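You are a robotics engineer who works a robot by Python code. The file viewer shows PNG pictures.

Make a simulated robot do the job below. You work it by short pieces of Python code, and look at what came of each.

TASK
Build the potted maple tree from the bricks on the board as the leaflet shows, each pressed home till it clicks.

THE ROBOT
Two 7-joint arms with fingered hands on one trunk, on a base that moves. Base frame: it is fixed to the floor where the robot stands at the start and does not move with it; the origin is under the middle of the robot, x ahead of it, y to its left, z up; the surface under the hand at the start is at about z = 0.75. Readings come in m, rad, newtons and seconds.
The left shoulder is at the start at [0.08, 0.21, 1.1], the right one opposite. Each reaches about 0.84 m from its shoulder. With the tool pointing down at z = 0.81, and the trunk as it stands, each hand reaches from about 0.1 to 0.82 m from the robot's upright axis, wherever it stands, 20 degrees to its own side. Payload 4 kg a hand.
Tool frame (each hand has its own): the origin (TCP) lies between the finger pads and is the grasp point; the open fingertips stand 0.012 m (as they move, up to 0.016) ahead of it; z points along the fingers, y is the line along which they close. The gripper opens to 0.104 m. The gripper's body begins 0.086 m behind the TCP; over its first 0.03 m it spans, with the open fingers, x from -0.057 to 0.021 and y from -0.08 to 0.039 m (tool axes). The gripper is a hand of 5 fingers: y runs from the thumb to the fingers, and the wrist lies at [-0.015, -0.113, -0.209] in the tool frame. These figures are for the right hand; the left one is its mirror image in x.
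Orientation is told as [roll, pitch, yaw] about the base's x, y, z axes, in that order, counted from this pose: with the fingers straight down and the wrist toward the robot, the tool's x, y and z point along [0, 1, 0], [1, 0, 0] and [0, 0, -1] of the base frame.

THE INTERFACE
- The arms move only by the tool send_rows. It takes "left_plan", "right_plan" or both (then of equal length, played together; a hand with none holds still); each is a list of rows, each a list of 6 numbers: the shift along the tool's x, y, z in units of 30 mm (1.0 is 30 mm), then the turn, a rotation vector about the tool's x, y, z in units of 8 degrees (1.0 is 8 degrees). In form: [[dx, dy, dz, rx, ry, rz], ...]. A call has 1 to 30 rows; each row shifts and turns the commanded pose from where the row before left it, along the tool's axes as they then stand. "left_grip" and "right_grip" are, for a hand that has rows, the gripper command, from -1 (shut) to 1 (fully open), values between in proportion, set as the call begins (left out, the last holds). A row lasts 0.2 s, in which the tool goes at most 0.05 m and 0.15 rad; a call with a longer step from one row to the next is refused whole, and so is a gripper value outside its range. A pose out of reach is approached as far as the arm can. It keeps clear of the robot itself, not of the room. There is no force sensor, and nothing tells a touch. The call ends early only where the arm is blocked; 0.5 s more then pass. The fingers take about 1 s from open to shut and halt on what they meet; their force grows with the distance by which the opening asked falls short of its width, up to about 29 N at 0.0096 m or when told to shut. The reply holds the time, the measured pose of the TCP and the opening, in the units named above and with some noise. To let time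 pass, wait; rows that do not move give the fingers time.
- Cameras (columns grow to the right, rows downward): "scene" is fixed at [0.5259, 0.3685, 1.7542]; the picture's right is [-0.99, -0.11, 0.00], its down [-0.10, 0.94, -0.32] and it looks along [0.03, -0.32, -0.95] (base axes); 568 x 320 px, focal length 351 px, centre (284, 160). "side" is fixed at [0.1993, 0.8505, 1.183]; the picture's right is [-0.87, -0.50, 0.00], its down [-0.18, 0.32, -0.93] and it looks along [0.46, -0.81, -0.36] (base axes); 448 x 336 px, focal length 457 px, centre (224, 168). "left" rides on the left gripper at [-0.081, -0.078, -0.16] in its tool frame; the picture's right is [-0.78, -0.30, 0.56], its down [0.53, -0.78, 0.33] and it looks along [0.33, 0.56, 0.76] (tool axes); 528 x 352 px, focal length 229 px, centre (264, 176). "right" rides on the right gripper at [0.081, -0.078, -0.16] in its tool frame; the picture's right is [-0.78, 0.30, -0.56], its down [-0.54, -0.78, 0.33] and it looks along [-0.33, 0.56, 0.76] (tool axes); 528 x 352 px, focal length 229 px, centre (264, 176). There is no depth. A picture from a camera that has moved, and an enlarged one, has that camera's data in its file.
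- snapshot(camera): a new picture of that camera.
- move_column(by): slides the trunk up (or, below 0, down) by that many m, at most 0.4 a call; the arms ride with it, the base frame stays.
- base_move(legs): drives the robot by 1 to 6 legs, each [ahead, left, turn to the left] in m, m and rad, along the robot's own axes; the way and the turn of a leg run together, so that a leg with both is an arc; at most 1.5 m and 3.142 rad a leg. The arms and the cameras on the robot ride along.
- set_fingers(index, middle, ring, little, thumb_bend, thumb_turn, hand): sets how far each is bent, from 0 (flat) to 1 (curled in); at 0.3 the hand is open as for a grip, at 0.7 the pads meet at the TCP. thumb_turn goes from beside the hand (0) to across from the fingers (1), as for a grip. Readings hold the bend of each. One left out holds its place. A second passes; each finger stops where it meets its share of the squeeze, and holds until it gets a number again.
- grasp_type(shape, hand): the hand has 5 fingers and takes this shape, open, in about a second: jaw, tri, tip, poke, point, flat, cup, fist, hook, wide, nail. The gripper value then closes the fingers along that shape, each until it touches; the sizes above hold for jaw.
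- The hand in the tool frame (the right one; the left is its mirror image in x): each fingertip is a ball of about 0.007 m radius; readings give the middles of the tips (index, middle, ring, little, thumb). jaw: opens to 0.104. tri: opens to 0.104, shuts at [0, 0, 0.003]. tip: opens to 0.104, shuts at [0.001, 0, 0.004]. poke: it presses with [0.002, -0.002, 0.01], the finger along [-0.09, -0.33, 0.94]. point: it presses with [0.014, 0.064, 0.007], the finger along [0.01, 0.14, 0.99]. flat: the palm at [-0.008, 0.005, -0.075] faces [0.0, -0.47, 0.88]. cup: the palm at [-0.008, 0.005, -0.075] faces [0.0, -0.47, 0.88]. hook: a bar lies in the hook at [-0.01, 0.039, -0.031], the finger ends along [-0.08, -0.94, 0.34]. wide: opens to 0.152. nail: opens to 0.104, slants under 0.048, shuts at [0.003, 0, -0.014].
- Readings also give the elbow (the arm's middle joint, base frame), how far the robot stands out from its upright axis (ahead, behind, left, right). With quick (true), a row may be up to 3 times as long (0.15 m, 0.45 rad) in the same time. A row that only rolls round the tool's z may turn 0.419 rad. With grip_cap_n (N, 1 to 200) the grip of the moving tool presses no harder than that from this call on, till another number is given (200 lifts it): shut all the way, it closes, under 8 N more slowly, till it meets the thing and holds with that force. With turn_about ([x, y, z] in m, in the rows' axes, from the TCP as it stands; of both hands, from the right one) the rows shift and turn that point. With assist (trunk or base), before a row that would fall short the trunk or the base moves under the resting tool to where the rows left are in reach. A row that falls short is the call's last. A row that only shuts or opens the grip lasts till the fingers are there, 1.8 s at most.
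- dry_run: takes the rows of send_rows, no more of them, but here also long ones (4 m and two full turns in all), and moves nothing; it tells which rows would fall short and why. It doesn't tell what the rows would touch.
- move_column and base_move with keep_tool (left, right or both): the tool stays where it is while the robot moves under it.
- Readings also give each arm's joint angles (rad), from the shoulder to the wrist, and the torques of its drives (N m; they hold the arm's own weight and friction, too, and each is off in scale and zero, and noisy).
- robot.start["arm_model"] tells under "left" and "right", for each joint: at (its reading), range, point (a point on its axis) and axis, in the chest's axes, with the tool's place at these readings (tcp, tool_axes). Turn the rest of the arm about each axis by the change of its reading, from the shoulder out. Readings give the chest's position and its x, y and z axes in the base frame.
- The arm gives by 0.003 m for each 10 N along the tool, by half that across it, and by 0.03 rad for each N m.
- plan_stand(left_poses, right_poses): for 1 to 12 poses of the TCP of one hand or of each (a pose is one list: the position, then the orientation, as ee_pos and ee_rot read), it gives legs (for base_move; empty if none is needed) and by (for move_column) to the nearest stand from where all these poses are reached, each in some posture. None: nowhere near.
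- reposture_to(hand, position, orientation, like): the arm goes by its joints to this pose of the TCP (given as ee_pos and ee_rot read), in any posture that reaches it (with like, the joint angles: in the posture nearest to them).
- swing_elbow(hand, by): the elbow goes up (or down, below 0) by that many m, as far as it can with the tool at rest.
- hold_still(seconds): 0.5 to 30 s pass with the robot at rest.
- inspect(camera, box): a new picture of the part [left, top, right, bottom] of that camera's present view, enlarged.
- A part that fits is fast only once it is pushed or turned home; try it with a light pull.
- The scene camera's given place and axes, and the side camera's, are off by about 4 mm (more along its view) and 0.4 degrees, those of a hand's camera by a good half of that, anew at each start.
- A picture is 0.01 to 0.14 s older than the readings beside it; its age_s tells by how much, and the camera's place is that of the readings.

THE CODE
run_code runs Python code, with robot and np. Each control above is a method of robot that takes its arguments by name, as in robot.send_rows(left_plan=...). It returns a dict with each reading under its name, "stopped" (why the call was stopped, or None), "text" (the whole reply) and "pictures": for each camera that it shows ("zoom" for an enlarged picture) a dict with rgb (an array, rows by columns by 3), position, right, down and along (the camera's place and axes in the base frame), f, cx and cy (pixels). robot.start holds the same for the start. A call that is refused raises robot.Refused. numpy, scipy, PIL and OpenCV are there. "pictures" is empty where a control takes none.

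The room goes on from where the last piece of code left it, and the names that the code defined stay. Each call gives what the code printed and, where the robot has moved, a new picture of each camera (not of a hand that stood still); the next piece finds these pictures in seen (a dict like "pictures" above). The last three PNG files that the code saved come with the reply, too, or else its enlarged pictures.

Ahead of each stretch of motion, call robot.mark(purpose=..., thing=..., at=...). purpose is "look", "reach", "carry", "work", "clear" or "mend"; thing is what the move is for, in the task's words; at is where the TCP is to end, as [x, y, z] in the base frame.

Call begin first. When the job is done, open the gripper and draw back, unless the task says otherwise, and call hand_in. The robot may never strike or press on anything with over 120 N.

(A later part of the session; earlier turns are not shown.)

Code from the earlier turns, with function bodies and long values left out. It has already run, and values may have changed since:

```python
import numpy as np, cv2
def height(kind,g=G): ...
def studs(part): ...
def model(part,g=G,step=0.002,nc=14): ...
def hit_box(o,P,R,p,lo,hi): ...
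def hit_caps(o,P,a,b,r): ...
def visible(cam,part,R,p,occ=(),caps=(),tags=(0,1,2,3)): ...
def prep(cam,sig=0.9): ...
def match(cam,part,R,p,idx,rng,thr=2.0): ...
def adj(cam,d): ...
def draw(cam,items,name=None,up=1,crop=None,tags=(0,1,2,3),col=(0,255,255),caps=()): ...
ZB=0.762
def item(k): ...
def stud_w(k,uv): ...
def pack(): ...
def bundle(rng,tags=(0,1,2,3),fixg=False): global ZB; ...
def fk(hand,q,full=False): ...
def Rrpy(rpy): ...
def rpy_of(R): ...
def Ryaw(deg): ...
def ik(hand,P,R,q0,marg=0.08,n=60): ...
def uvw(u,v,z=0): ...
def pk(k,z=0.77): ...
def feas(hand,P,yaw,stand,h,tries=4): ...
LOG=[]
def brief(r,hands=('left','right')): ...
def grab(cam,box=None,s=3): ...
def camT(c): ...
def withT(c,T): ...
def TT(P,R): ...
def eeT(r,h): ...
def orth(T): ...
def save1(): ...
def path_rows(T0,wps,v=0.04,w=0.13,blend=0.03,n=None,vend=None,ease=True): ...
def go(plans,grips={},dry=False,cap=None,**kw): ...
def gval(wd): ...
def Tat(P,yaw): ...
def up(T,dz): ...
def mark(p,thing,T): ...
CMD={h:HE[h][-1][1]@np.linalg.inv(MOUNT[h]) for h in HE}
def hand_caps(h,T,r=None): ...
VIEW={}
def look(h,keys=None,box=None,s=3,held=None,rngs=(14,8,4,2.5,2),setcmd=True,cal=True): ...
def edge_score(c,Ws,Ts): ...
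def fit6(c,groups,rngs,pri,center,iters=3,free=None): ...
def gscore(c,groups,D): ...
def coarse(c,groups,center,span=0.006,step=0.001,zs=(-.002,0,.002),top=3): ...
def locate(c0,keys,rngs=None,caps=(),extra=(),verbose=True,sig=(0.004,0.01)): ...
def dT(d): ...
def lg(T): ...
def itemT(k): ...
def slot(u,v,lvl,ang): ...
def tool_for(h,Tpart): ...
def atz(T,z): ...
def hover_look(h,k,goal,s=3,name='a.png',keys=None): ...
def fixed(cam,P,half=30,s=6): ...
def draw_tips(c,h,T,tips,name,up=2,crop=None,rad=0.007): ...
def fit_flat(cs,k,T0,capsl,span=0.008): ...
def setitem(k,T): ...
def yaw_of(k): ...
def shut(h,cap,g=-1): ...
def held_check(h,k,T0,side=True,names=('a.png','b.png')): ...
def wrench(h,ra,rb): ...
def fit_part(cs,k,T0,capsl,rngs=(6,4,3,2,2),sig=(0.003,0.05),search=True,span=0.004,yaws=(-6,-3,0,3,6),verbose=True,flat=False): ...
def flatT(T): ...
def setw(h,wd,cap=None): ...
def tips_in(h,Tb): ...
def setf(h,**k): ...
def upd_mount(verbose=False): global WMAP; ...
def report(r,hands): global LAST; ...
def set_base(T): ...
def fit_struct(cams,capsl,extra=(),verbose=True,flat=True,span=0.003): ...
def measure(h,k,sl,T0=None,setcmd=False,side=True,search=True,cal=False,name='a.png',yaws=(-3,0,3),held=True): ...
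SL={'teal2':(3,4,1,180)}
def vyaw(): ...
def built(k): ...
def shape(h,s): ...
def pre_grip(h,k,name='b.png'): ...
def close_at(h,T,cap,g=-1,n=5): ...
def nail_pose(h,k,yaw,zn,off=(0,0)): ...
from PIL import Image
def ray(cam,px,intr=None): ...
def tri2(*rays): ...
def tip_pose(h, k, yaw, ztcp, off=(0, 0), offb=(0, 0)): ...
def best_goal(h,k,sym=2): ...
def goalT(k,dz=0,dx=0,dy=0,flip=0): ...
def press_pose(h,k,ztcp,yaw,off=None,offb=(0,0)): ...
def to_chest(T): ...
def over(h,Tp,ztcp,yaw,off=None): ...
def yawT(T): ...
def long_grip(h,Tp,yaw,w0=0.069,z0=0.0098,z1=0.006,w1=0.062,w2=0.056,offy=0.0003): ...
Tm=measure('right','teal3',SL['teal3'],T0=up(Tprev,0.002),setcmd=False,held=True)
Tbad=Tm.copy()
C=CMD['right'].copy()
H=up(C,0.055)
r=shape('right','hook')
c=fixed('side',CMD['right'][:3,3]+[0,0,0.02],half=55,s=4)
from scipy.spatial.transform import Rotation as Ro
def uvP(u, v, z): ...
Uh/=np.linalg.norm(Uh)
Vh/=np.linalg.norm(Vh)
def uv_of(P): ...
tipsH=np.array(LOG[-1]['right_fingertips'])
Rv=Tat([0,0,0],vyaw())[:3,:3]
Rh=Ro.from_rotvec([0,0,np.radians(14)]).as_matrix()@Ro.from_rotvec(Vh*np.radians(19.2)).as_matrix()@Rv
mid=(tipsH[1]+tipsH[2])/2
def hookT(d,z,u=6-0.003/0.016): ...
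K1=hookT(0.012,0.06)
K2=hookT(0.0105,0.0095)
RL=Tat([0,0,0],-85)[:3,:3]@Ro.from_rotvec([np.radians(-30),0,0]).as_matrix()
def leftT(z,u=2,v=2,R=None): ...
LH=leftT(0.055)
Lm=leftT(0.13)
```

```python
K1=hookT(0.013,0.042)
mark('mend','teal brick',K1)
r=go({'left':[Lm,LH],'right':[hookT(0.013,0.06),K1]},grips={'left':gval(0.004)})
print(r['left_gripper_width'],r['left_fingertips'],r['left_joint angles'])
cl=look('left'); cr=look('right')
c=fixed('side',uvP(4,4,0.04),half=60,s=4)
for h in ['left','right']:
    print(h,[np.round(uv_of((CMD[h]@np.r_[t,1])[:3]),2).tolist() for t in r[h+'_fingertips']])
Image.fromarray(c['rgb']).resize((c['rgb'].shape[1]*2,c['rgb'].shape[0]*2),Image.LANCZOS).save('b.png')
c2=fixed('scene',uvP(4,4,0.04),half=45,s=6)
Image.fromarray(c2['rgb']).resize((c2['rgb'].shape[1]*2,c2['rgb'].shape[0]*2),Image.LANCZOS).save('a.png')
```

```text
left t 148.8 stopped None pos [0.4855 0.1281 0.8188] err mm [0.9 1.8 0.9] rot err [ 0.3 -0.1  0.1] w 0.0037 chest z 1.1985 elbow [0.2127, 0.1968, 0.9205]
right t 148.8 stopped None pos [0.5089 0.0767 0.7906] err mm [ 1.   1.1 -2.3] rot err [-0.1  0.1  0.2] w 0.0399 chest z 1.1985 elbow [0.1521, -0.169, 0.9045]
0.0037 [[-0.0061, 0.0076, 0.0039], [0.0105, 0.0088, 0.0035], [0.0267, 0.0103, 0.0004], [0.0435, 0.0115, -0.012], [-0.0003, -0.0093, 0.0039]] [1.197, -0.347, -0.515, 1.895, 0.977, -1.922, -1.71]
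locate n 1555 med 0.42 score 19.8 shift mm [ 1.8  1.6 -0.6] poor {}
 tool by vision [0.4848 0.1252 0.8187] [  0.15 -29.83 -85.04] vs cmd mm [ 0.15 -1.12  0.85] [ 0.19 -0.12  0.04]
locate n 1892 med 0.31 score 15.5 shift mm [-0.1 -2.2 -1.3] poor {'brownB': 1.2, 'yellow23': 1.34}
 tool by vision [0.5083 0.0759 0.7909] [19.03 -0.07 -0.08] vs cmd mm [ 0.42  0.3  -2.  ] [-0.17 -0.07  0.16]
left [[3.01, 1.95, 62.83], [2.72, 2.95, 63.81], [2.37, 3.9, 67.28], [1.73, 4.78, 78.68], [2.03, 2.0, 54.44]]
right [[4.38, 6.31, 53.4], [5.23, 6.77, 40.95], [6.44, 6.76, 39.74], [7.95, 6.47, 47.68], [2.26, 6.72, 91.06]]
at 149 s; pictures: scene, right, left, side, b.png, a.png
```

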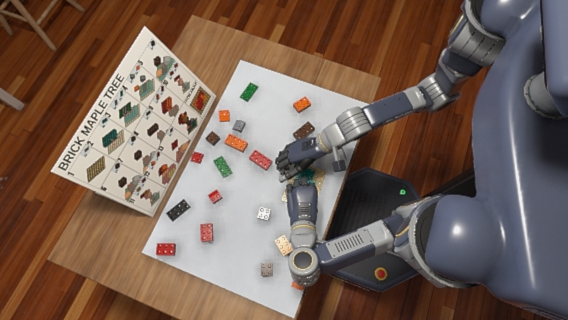

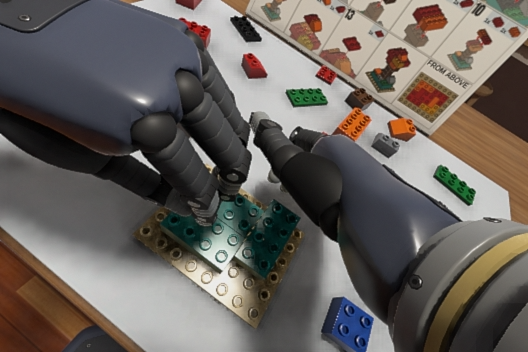

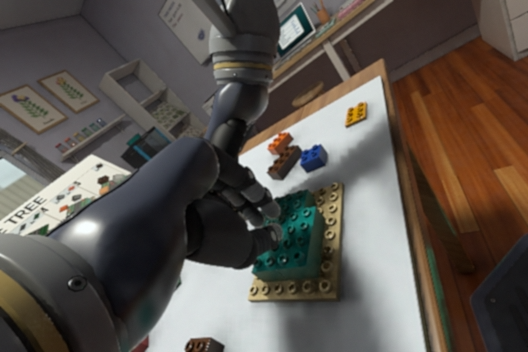

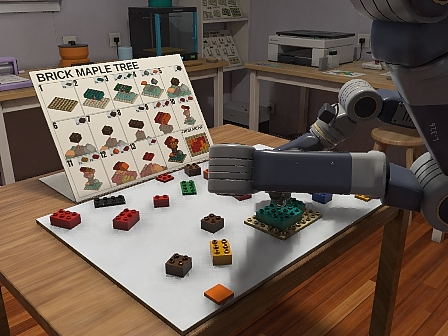

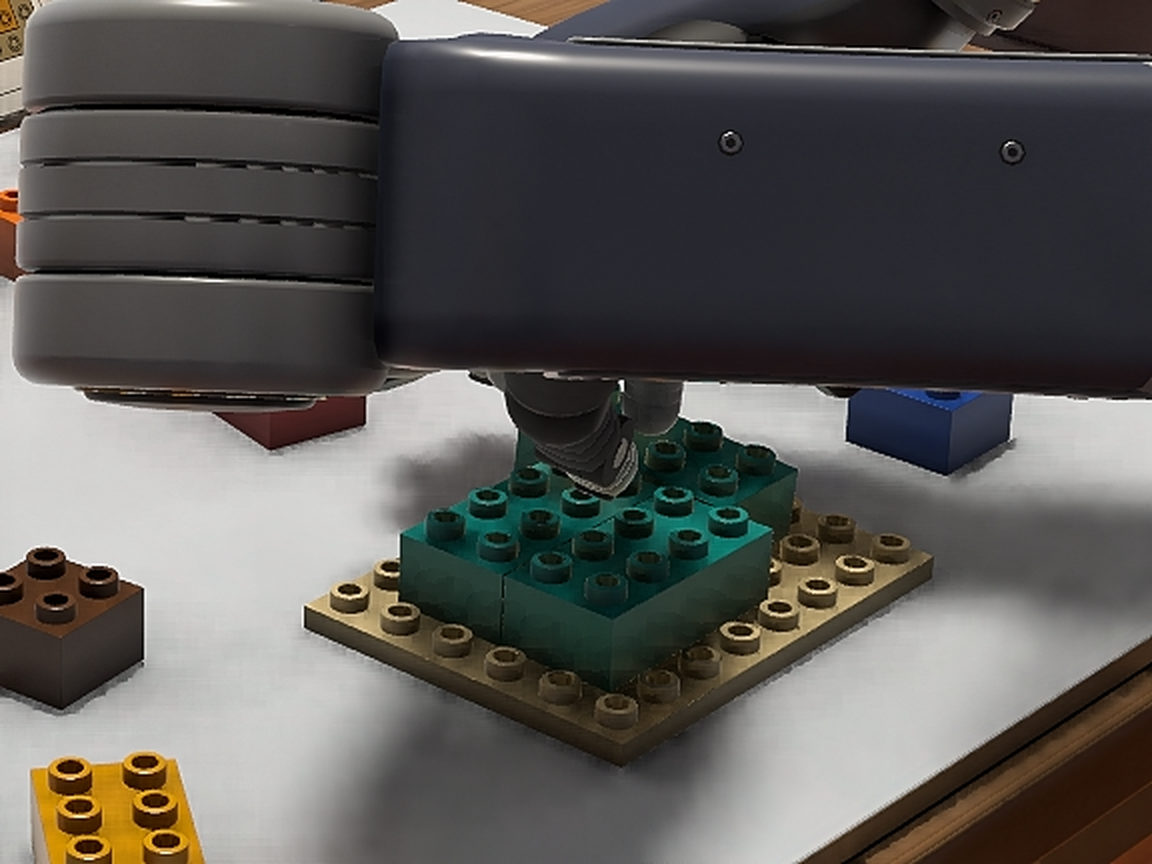

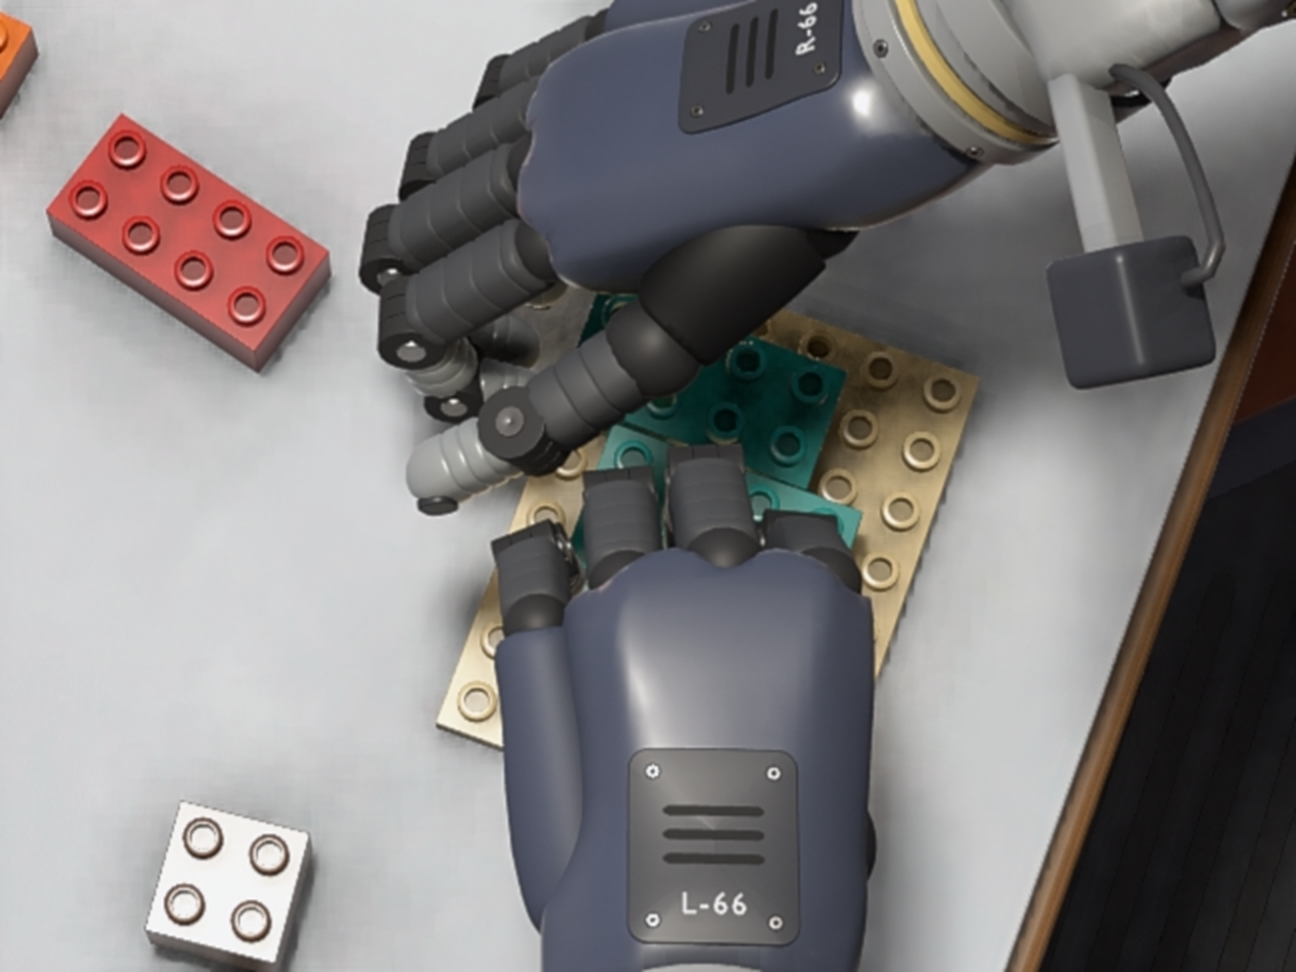

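```python
tipsH=np.mean([np.array(L['right_fingertips']) for L in LOG[-3:] if L['right_shape']=='hook'],axis=0); mid=(tipsH[1]+tipsH[2])/2
ra=LOG[-1]
K2=hookT(0.0105,0.0098)
r=go({'left':[leftT(0.038,u=2.2),leftT(0.024,u=2.2)],'right':[hookT(0.012,0.02),K2]},v=0.006)
print(wrench('left',ra,r),r['left_fingertips'])
Tm=measure('right','teal3',SL['teal3'],T0=Tbad,setcmd=True,held=False)
print([np.round(uv_of((CMD['right']@np.r_[t,1])[:3]),2).tolist() for t in r['right_fingertips']])
c=grab('left',[200,120,380,320],4)
Image.fromarray(c['rgb']).save('b.png')
```

```text
left t 151.4 stopped None pos [0.4833 0.1278 0.7926] err mm [-0.5  4.6  5.7] rot err [-0.2  0.2  0.1] w 0.006 chest z 1.2001 elbow [0.2097, 0.2026, 0.9204]
right t 151.4 stopped None pos [0.5064 0.0778 0.7619] err mm [0.3 1.3 1.3] rot err [ 0.3 -0.   0.2] w 0.0399 chest z 1.2001 elbow [0.1492, -0.1766, 0.9058]
(array([  0.7181,   4.6747, -17.4386]), array([ 0.32,  0.55,  0.35, -1.  ,  0.17, -0.03, -0.01])) [[-0.0061, 0.0076, 0.0039], [0.0105, 0.0088, 0.0035], [0.0267, 0.0103, 0.0004], [0.0435, 0.0115, -0.012], [-0.0004, -0.0051, 0.0007]]
locate n 854 med 0.24 score 15.0 shift mm [ 1.2 -1.3 -0.5] poor {'brownB': 1.36, 'yellow23': 1.33}
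 tool by vision [0.5055 0.077  0.7623] [19.49  0.06 -0.06] vs cmd mm [-0.66  0.47  1.72] [0.29 0.06 0.18]
 base n 1509 med 0.28 score 16.5 moved mm [ 0.03  0.05 -0.  ] deg [-0.    0.    0.03]
 part teal3 n 159 med 0.33 score 13.2 vs guess mm [-0.11  0.44 -0.15] deg [ 0.96  0.24 -0.09] sd/px [0.08 0.08 0.21]
 => part in goal frame mm [-15.88  -0.22   2.33] deg [-0.6   4.03 -0.06] in hand [-13.1  -6.   -7.5]
[[4.37, 6.13, 24.74], [5.21, 6.58, 12.16], [6.42, 6.58, 10.81], [7.94, 6.29, 18.59], [2.27, 6.55, 62.62]]
at 151 s; pictures: scene, right, left, side, a.png, b.png
```

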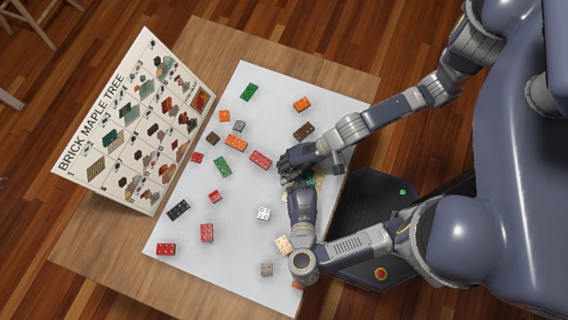

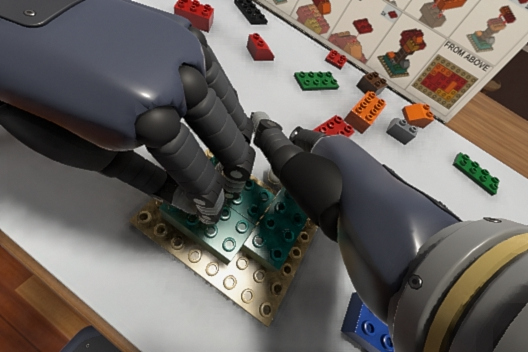

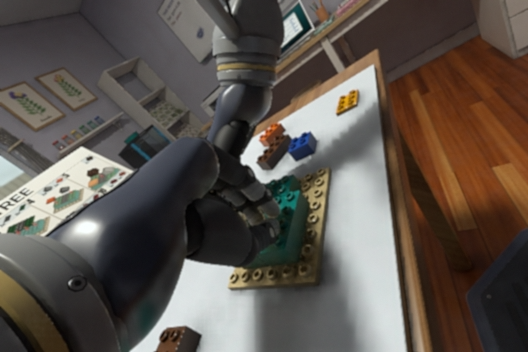

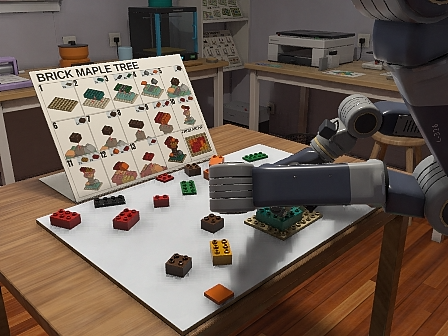

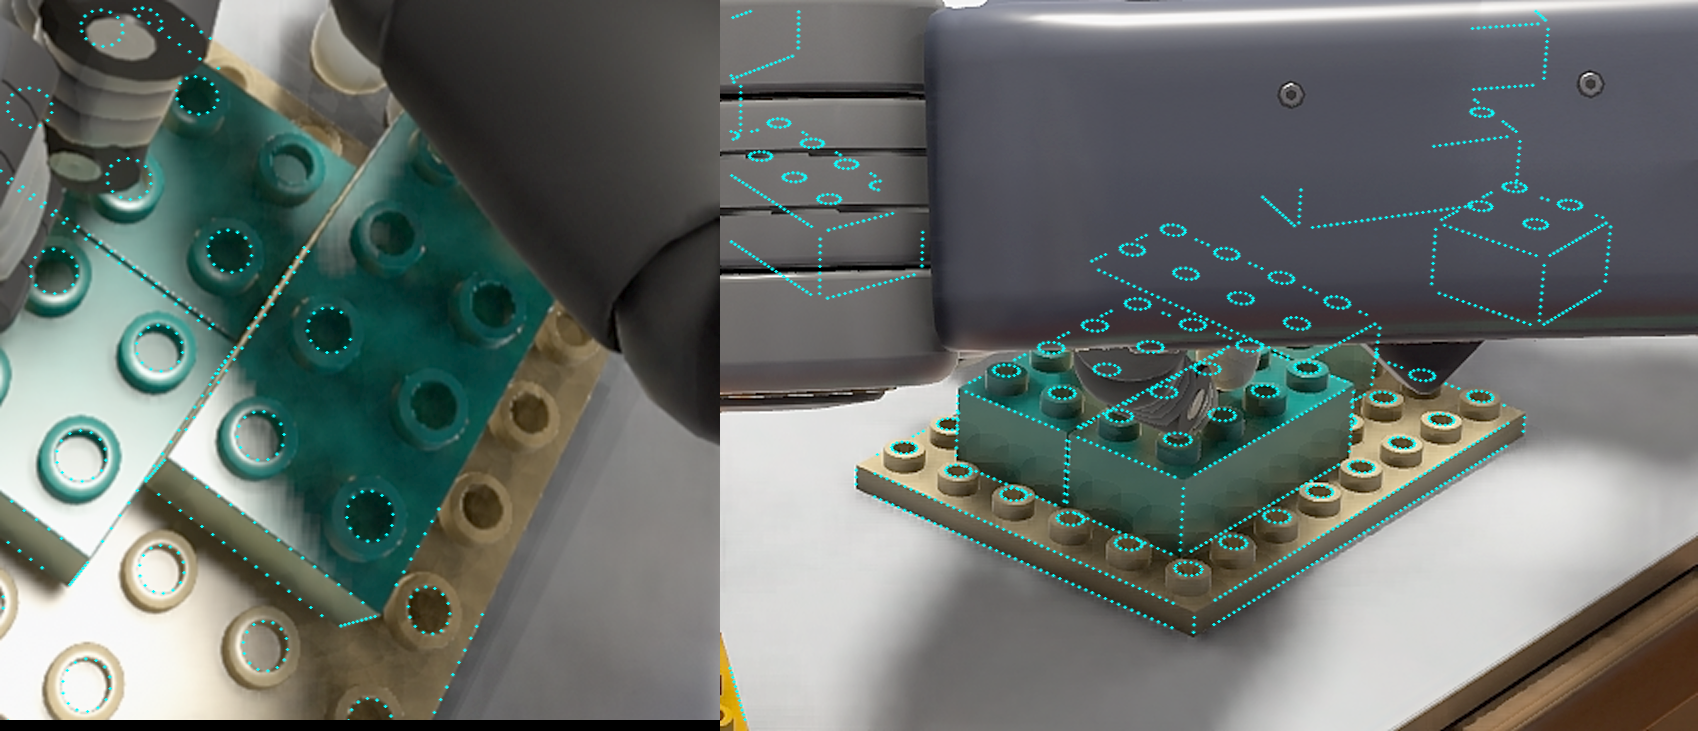

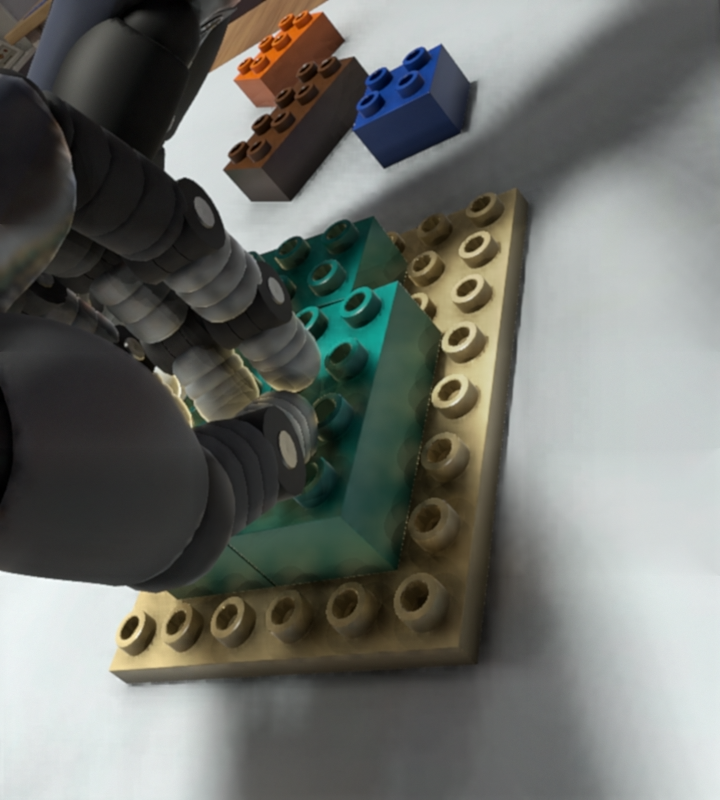

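```python
r=go({'left':[leftT(0.020,u=2.2)],'right':[hookT(0.009,0.0086)]},n=2)
print(wrench('left',ra,r))
rr0=r
r=go({'right':[hookT(0.003,0.0088),hookT(0.0015,0.012)]},v=0.003)
print(wrench('right',rr0,r),r['right_fingertips'])
Tm=measure('right','teal3',SL['teal3'],T0=Tbad,setcmd=False,held=False)
c=grab('left',[200,120,380,320],4)
Image.fromarray(c['rgb']).save('b.png')
```

```text
left t 152.3 stopped None pos [0.4831 0.1277 0.7927] err mm [-0.8  4.4  9.8] rot err [-0.2 -0.  -0. ] w 0.0062 chest z 1.2001 elbow [0.2097, 0.2026, 0.9204]
right t 152.3 stopped None pos [0.5053 0.0764 0.7591] err mm [ 0.6 -0.6 -0.3] rot err [-0.1  0.  -0.3] w 0.0399 chest z 1.2001 elbow [0.1492, -0.1766, 0.9058]
(array([  1.2751,   8.3066, -24.9616]), array([ 0.56,  0.81,  0.29, -1.32,  0.2 , -0.03,  0.02]))
right t 153.8 stopped None pos [0.4995 0.0772 0.7638] err mm [ 2.1 -1.6  1. ] rot err [-0.3 -0.2 -0.3] w 0.04 chest z 1.1999 elbow [0.1472, -0.1829, 0.9082]
(array([-1.8279,  3.8263, -2.3807]), array([ 0.05, -0.36, -0.17,  0.04, -0.05, -0.  ,  0.05])) [[0.008, 0.0334, -0.017], [-0.0114, 0.0373, -0.0111], [-0.0283, 0.0331, -0.0149], [-0.0474, 0.0218, -0.0298], [0.0498, 0.0481, -0.0424]]
locate n 895 med 0.23 score 15.5 shift mm [ 0.2 -0.9 -0.2] poor {'brownB': 1.34, 'yellow23': 1.38, 'brownC': 0.83}
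 tool by vision [0.5002 0.0778 0.7629] [19.02 -0.2  -0.58] vs cmd mm [ 2.77 -1.05  0.1 ] [-0.18 -0.2  -0.34]
 base n 1449 med 0.33 score 15.5 moved mm [ 0.08 -0.22 -0.  ] deg [-0.   -0.    0.06]
 part teal3 n 145 med 0.23 score 11.9 vs guess mm [-0.01  0.38 -0.03] deg [1.13 0.12 0.13] sd/px [0.1  0.08 0.28]
 => part in goal frame mm [-15.83  -0.36   2.46] deg [-0.8   4.11  0.09] in hand [-14.1  -0.5  -7.2]
at 154 s; pictures: scene, right, left, side, a.png, b.png
```

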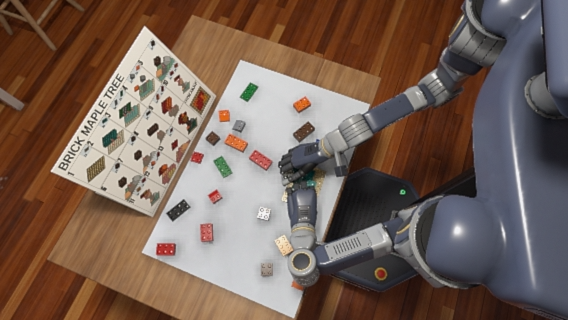

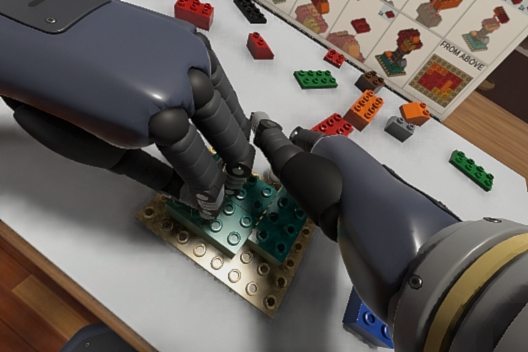

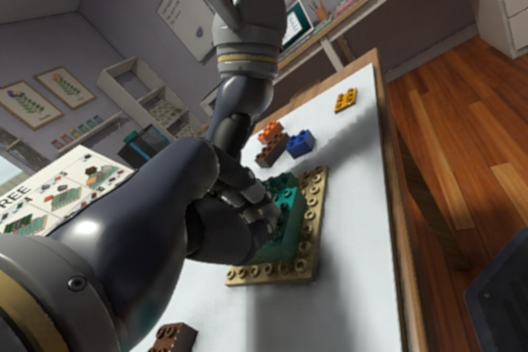

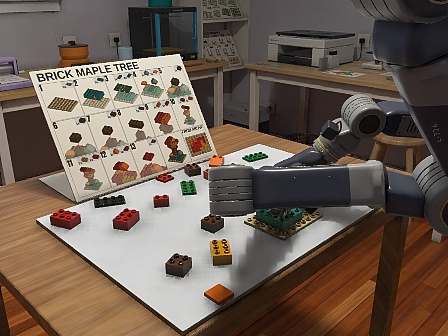

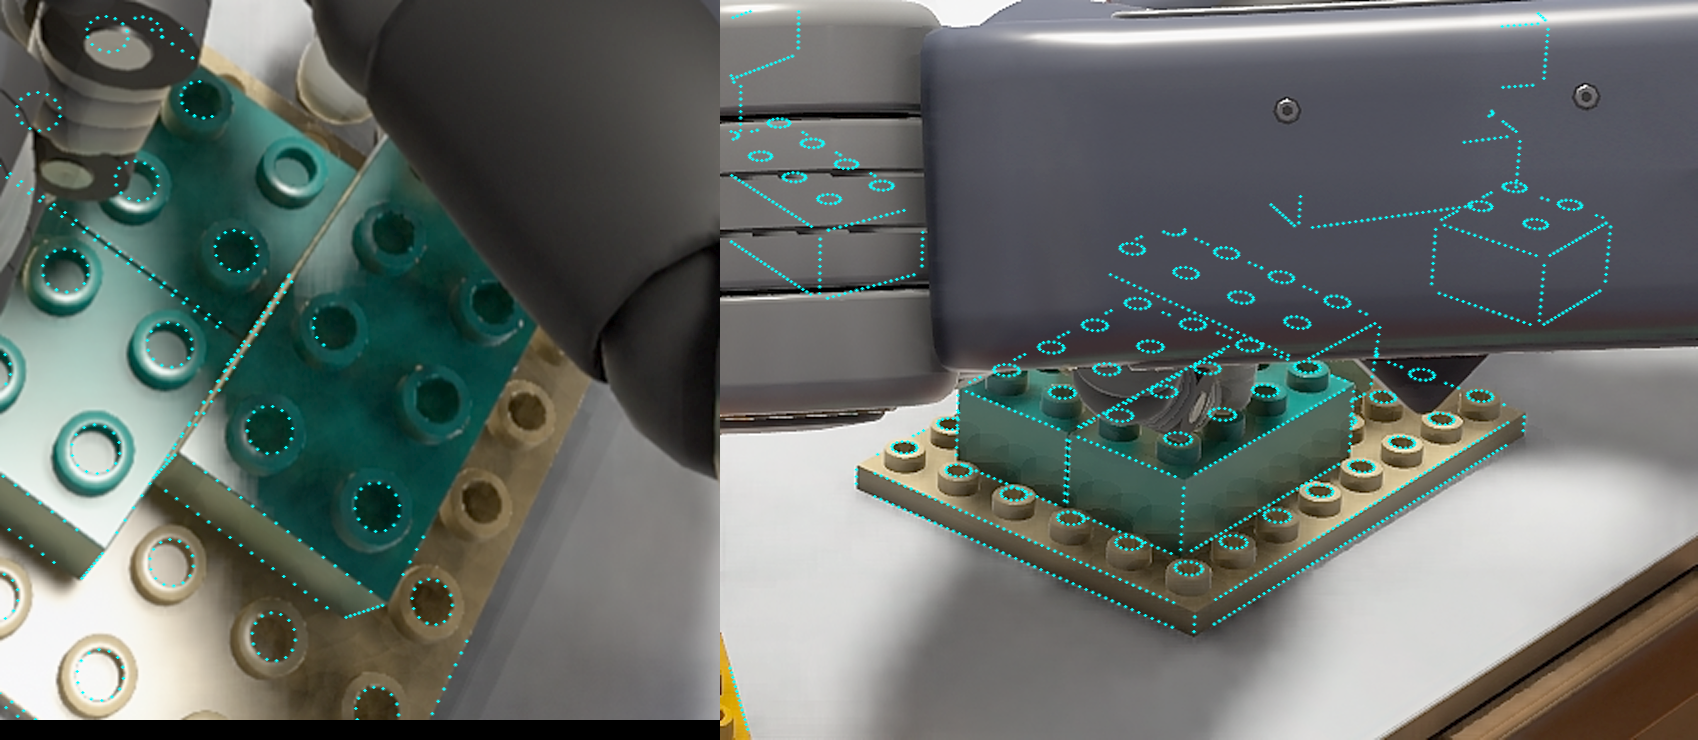

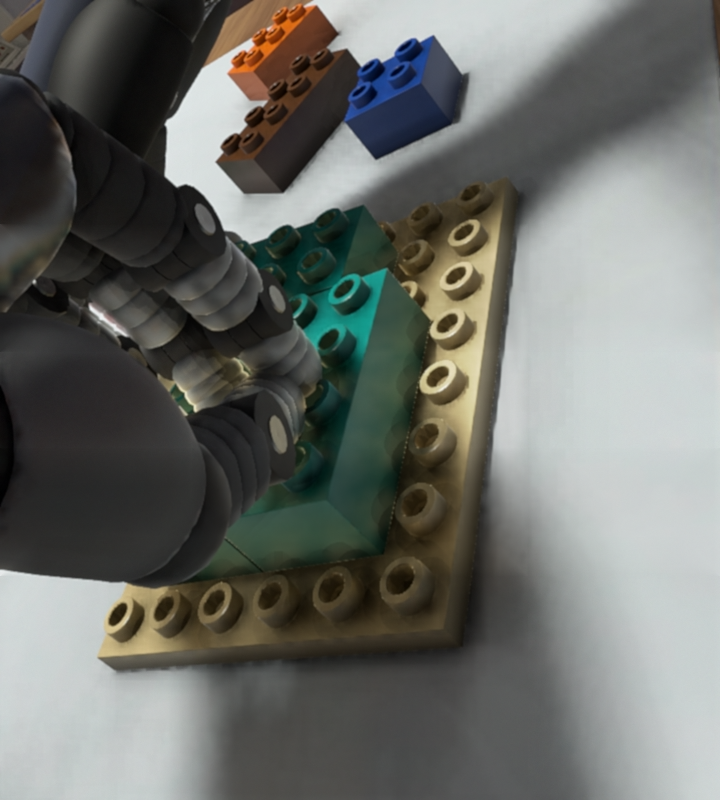

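```python
def tipsuv(h,r=None):
    r=r or LOG[-1]
    T=VIEW[h] if False else None
    return None
print(type(VIEW['right']), VIEW['right'].keys() if isinstance(VIEW['right'],dict) else [type(x) for x in VIEW['right']])
r=go({'right':[hookT(0.0075,0.0095),hookT(0.0075,0.0072)]},v=0.004)
print(r['right_fingertips'])
cr=look('right',setcmd=False)
rr0=r
r=go({'right':[hookT(-0.002,0.0072)]},v=0.003)
print(wrench('right',rr0,r),r['right_fingertips'])
Tm=measure('right','teal3',SL['teal3'],T0=Tbad,setcmd=False,held=False,side=False)
c=grab('left',[200,120,380,320],4)
Image.fromarray(c['rgb']).save('b.png')
```

```text
<class 'dict'> dict_keys(['position', 'right', 'down', 'along', 'f', 'cx', 'cy', 'age_s', 'rgb', '_g'])
right t 155.1 stopped None pos [0.5029 0.0783 0.7587] err mm [-0.5  1.1  0.7] rot err [-0.3  0.  -0.3] w 0.04 chest z 1.2 elbow [0.146, -0.1779, 0.9071]
[[0.008, 0.0334, -0.017], [-0.0111, 0.0366, -0.0107], [-0.0281, 0.0317, -0.0144], [-0.0474, 0.0218, -0.0298], [0.0498, 0.0481, -0.0424]]
locate n 1469 med 0.27 score 14.3 shift mm [ 1.4 -0.3  0.1] poor {'brownB': 1.08, 'yellow23': 1.7}
 tool by vision [0.5034 0.0774 0.7579] [19.   -0.02 -0.52] vs cmd mm [-0.01  0.26 -0.08] [-0.2  -0.02 -0.28]
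right t 156.6 stopped None pos [0.4974 0.0775 0.7592] err mm [ 3.2 -2.   1.2] rot err [-0.5 -0.4 -0.4] w 0.04 chest z 1.1989 elbow [0.1455, -0.1886, 0.9073]
(array([-0.3778,  4.5315, -2.9986]), array([ 0.44, -0.6 , -0.25,  0.05, -0.01,  0.01,  0.07])) [[0.008, 0.0334, -0.017], [-0.0112, 0.039, -0.0106], [-0.0287, 0.0339, -0.0155], [-0.0474, 0.0218, -0.0298], [0.0498, 0.0481, -0.0424]]
locate n 813 med 0.23 score 14.5 shift mm [-0.  -0.8  1.2] poor {'brownB': 1.23, 'yellow23': 1.34}
 tool by vision [0.4971 0.079  0.7595] [18.86 -0.34 -0.62] vs cmd mm [ 2.9  -0.49  1.48] [-0.34 -0.34 -0.38]
 base n 673 med 0.41 score 14.3 moved mm [-2.2   0.67  0.  ] deg [ 0.   0.  -1.1]
 part teal3 n 107 med 0.17 score 22.2 vs guess mm [-3.18  1.09  2.49] deg [ 0.39 -2.9  -0.87] sd/px [0.18 0.13 0.58]
 => part in goal frame mm [-15.48  -0.45   4.97] deg [-0.86  7.21  0.17] in hand [-12.7  -0.5 -12.9]
at 157 s; pictures: scene, right, side, a.png, b.png
```

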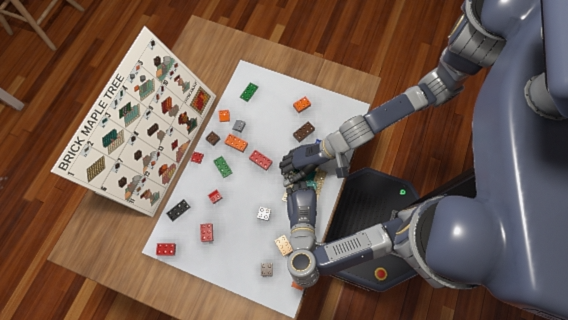

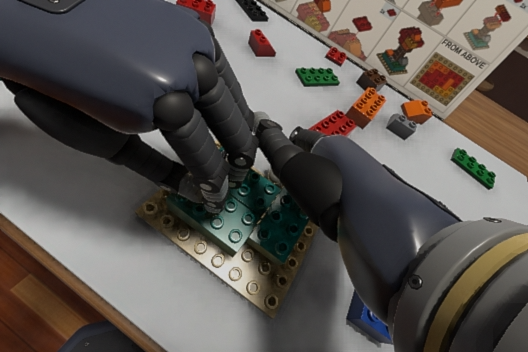

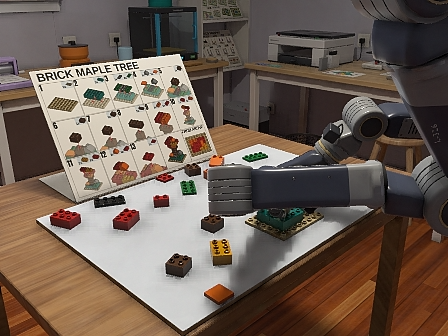

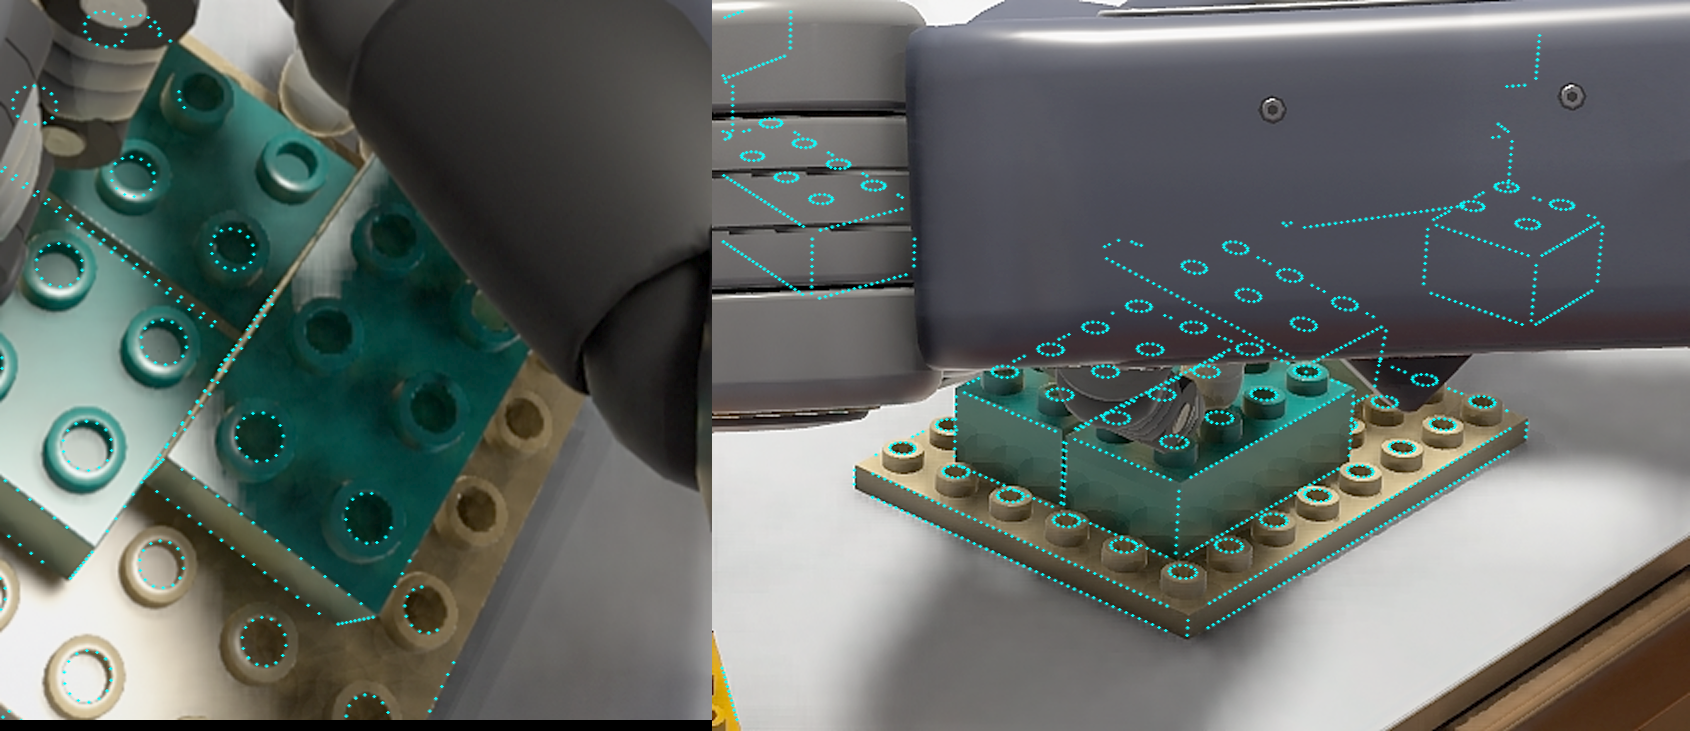

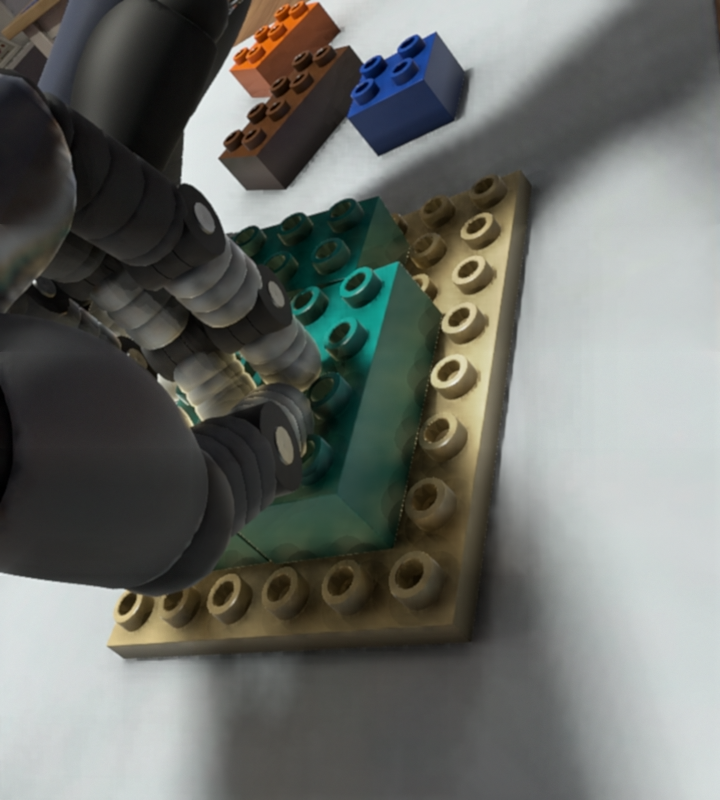

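```python
Tprev=Tm.copy()
rr0=r
r=go({'right':[hookT(-0.001,0.013),hookT(-0.002,0.018)]},v=0.003)
print(wrench('right',rr0,r),r['right_fingertips'])
def tilted(th,z0=0.0005):
    T=goalT('teal3',z0,dx=-0.016)
    Pv=np.eye(4); Pv[0,3]=0.032
    Rr=np.eye(4); Rr[:3,:3]=Ro.from_rotvec([0,np.radians(th),0]).as_matrix()
    return T@Pv@Rr@np.linalg.inv(Pv)
for th in (8,12,16):
    Tm=measure('right','teal3',SL['teal3'],T0=tilted(th),setcmd=False,held=False,side=False,name='a%d.png'%th)
```

```text
right t 159.2 stopped None pos [0.4911 0.0794 0.7677] err mm [-0.1 -0.  -1.1] rot err [-0.3  0.  -0.2] w 0.0401 chest z 1.1992 elbow [0.1458, -0.1864, 0.9098]
(array([ 1.6252, -5.0328,  3.1465]), array([-0.69,  0.49,  0.68, -0.06,  0.1 , -0.  , -0.07])) [[0.008, 0.0334, -0.017], [-0.0111, 0.0363, -0.0111], [-0.0282, 0.031, -0.0164], [-0.0474, 0.0218, -0.0298], [0.0496, 0.0483, -0.042]]
locate n 911 med 0.24 score 15.1 shift mm [ 1.2 -1.3 -0.8] poor {'brownB': 1.18, 'yellow23': 1.54}
 tool by vision [0.4918 0.0793 0.7682] [18.91  0.   -0.58] vs cmd mm [ 0.58 -0.14 -0.63] [-0.29  0.01 -0.34]
 base n 680 med 0.42 score 14.6 moved mm [-1.01 -0.21  0.  ] deg [ 0.    0.   -0.61]
 part teal3 n 104 med 0.23 score 22.6 vs guess mm [-2.35  0.22  4.22] deg [-1.82 -8.82 -0.25] sd/px [0.2  0.17 0.59]
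 => part in goal frame mm [-14.63  -0.22   9.17] deg [-0.64 16.98  0.32] in hand [-14.7   2.5  -8.9]
locate n 897 med 0.23 score 15.1 shift mm [ 1.  -1.6 -1. ] poor {'brownB': 1.57, 'yellow23': 1.45}
 tool by vision [0.4918 0.0794 0.768 ] [18.93 -0.04 -0.54] vs cmd mm [ 0.56 -0.06 -0.84] [-0.27 -0.03 -0.3 ]
 base n 660 med 0.35 score 14.2 moved mm [-0.07 -0.35  0.  ] deg [0.   0.   0.06]
 part teal3 n 104 med 0.34 score 22.4 vs guess mm [-0.51 -0.    1.63] deg [-0.98 -4.94  0.46] sd/px [0.21 0.16 0.61]
 => part in goal frame mm [-14.75  -0.19   8.78] deg [-0.45 17.02  0.36] in hand [-15.2   2.6  -8.9]
locate n 901 med 0.24 score 15.1 shift mm [ 1.  -1.6 -1. ] poor {'brownB': 1.4, 'yellow23': 1.88}
 tool by vision [0.4918 0.0794 0.768 ] [18.93 -0.03 -0.54] vs cmd mm [ 0.58 -0.02 -0.83] [-0.27 -0.03 -0.3 ]
 base n 664 med 0.34 score 14.2 moved mm [ 0.02 -0.48  0.  ] deg [0.   0.   0.02]
 part teal3 n 69 med 0.13 score 22.5 vs guess mm [ 0.15 -0.65  0.37] deg [-0.72 -2.16 -0.19] sd/px [0.27 0.17 0.94]
 => part in goal frame mm [-14.91   0.14   9.69] deg [ 0.14 18.27 -0.2 ] in hand [-15.7   2.7 -10. ]
at 173 s; pictures: scene, right, side, a8.png, a12.png, a16.png
```

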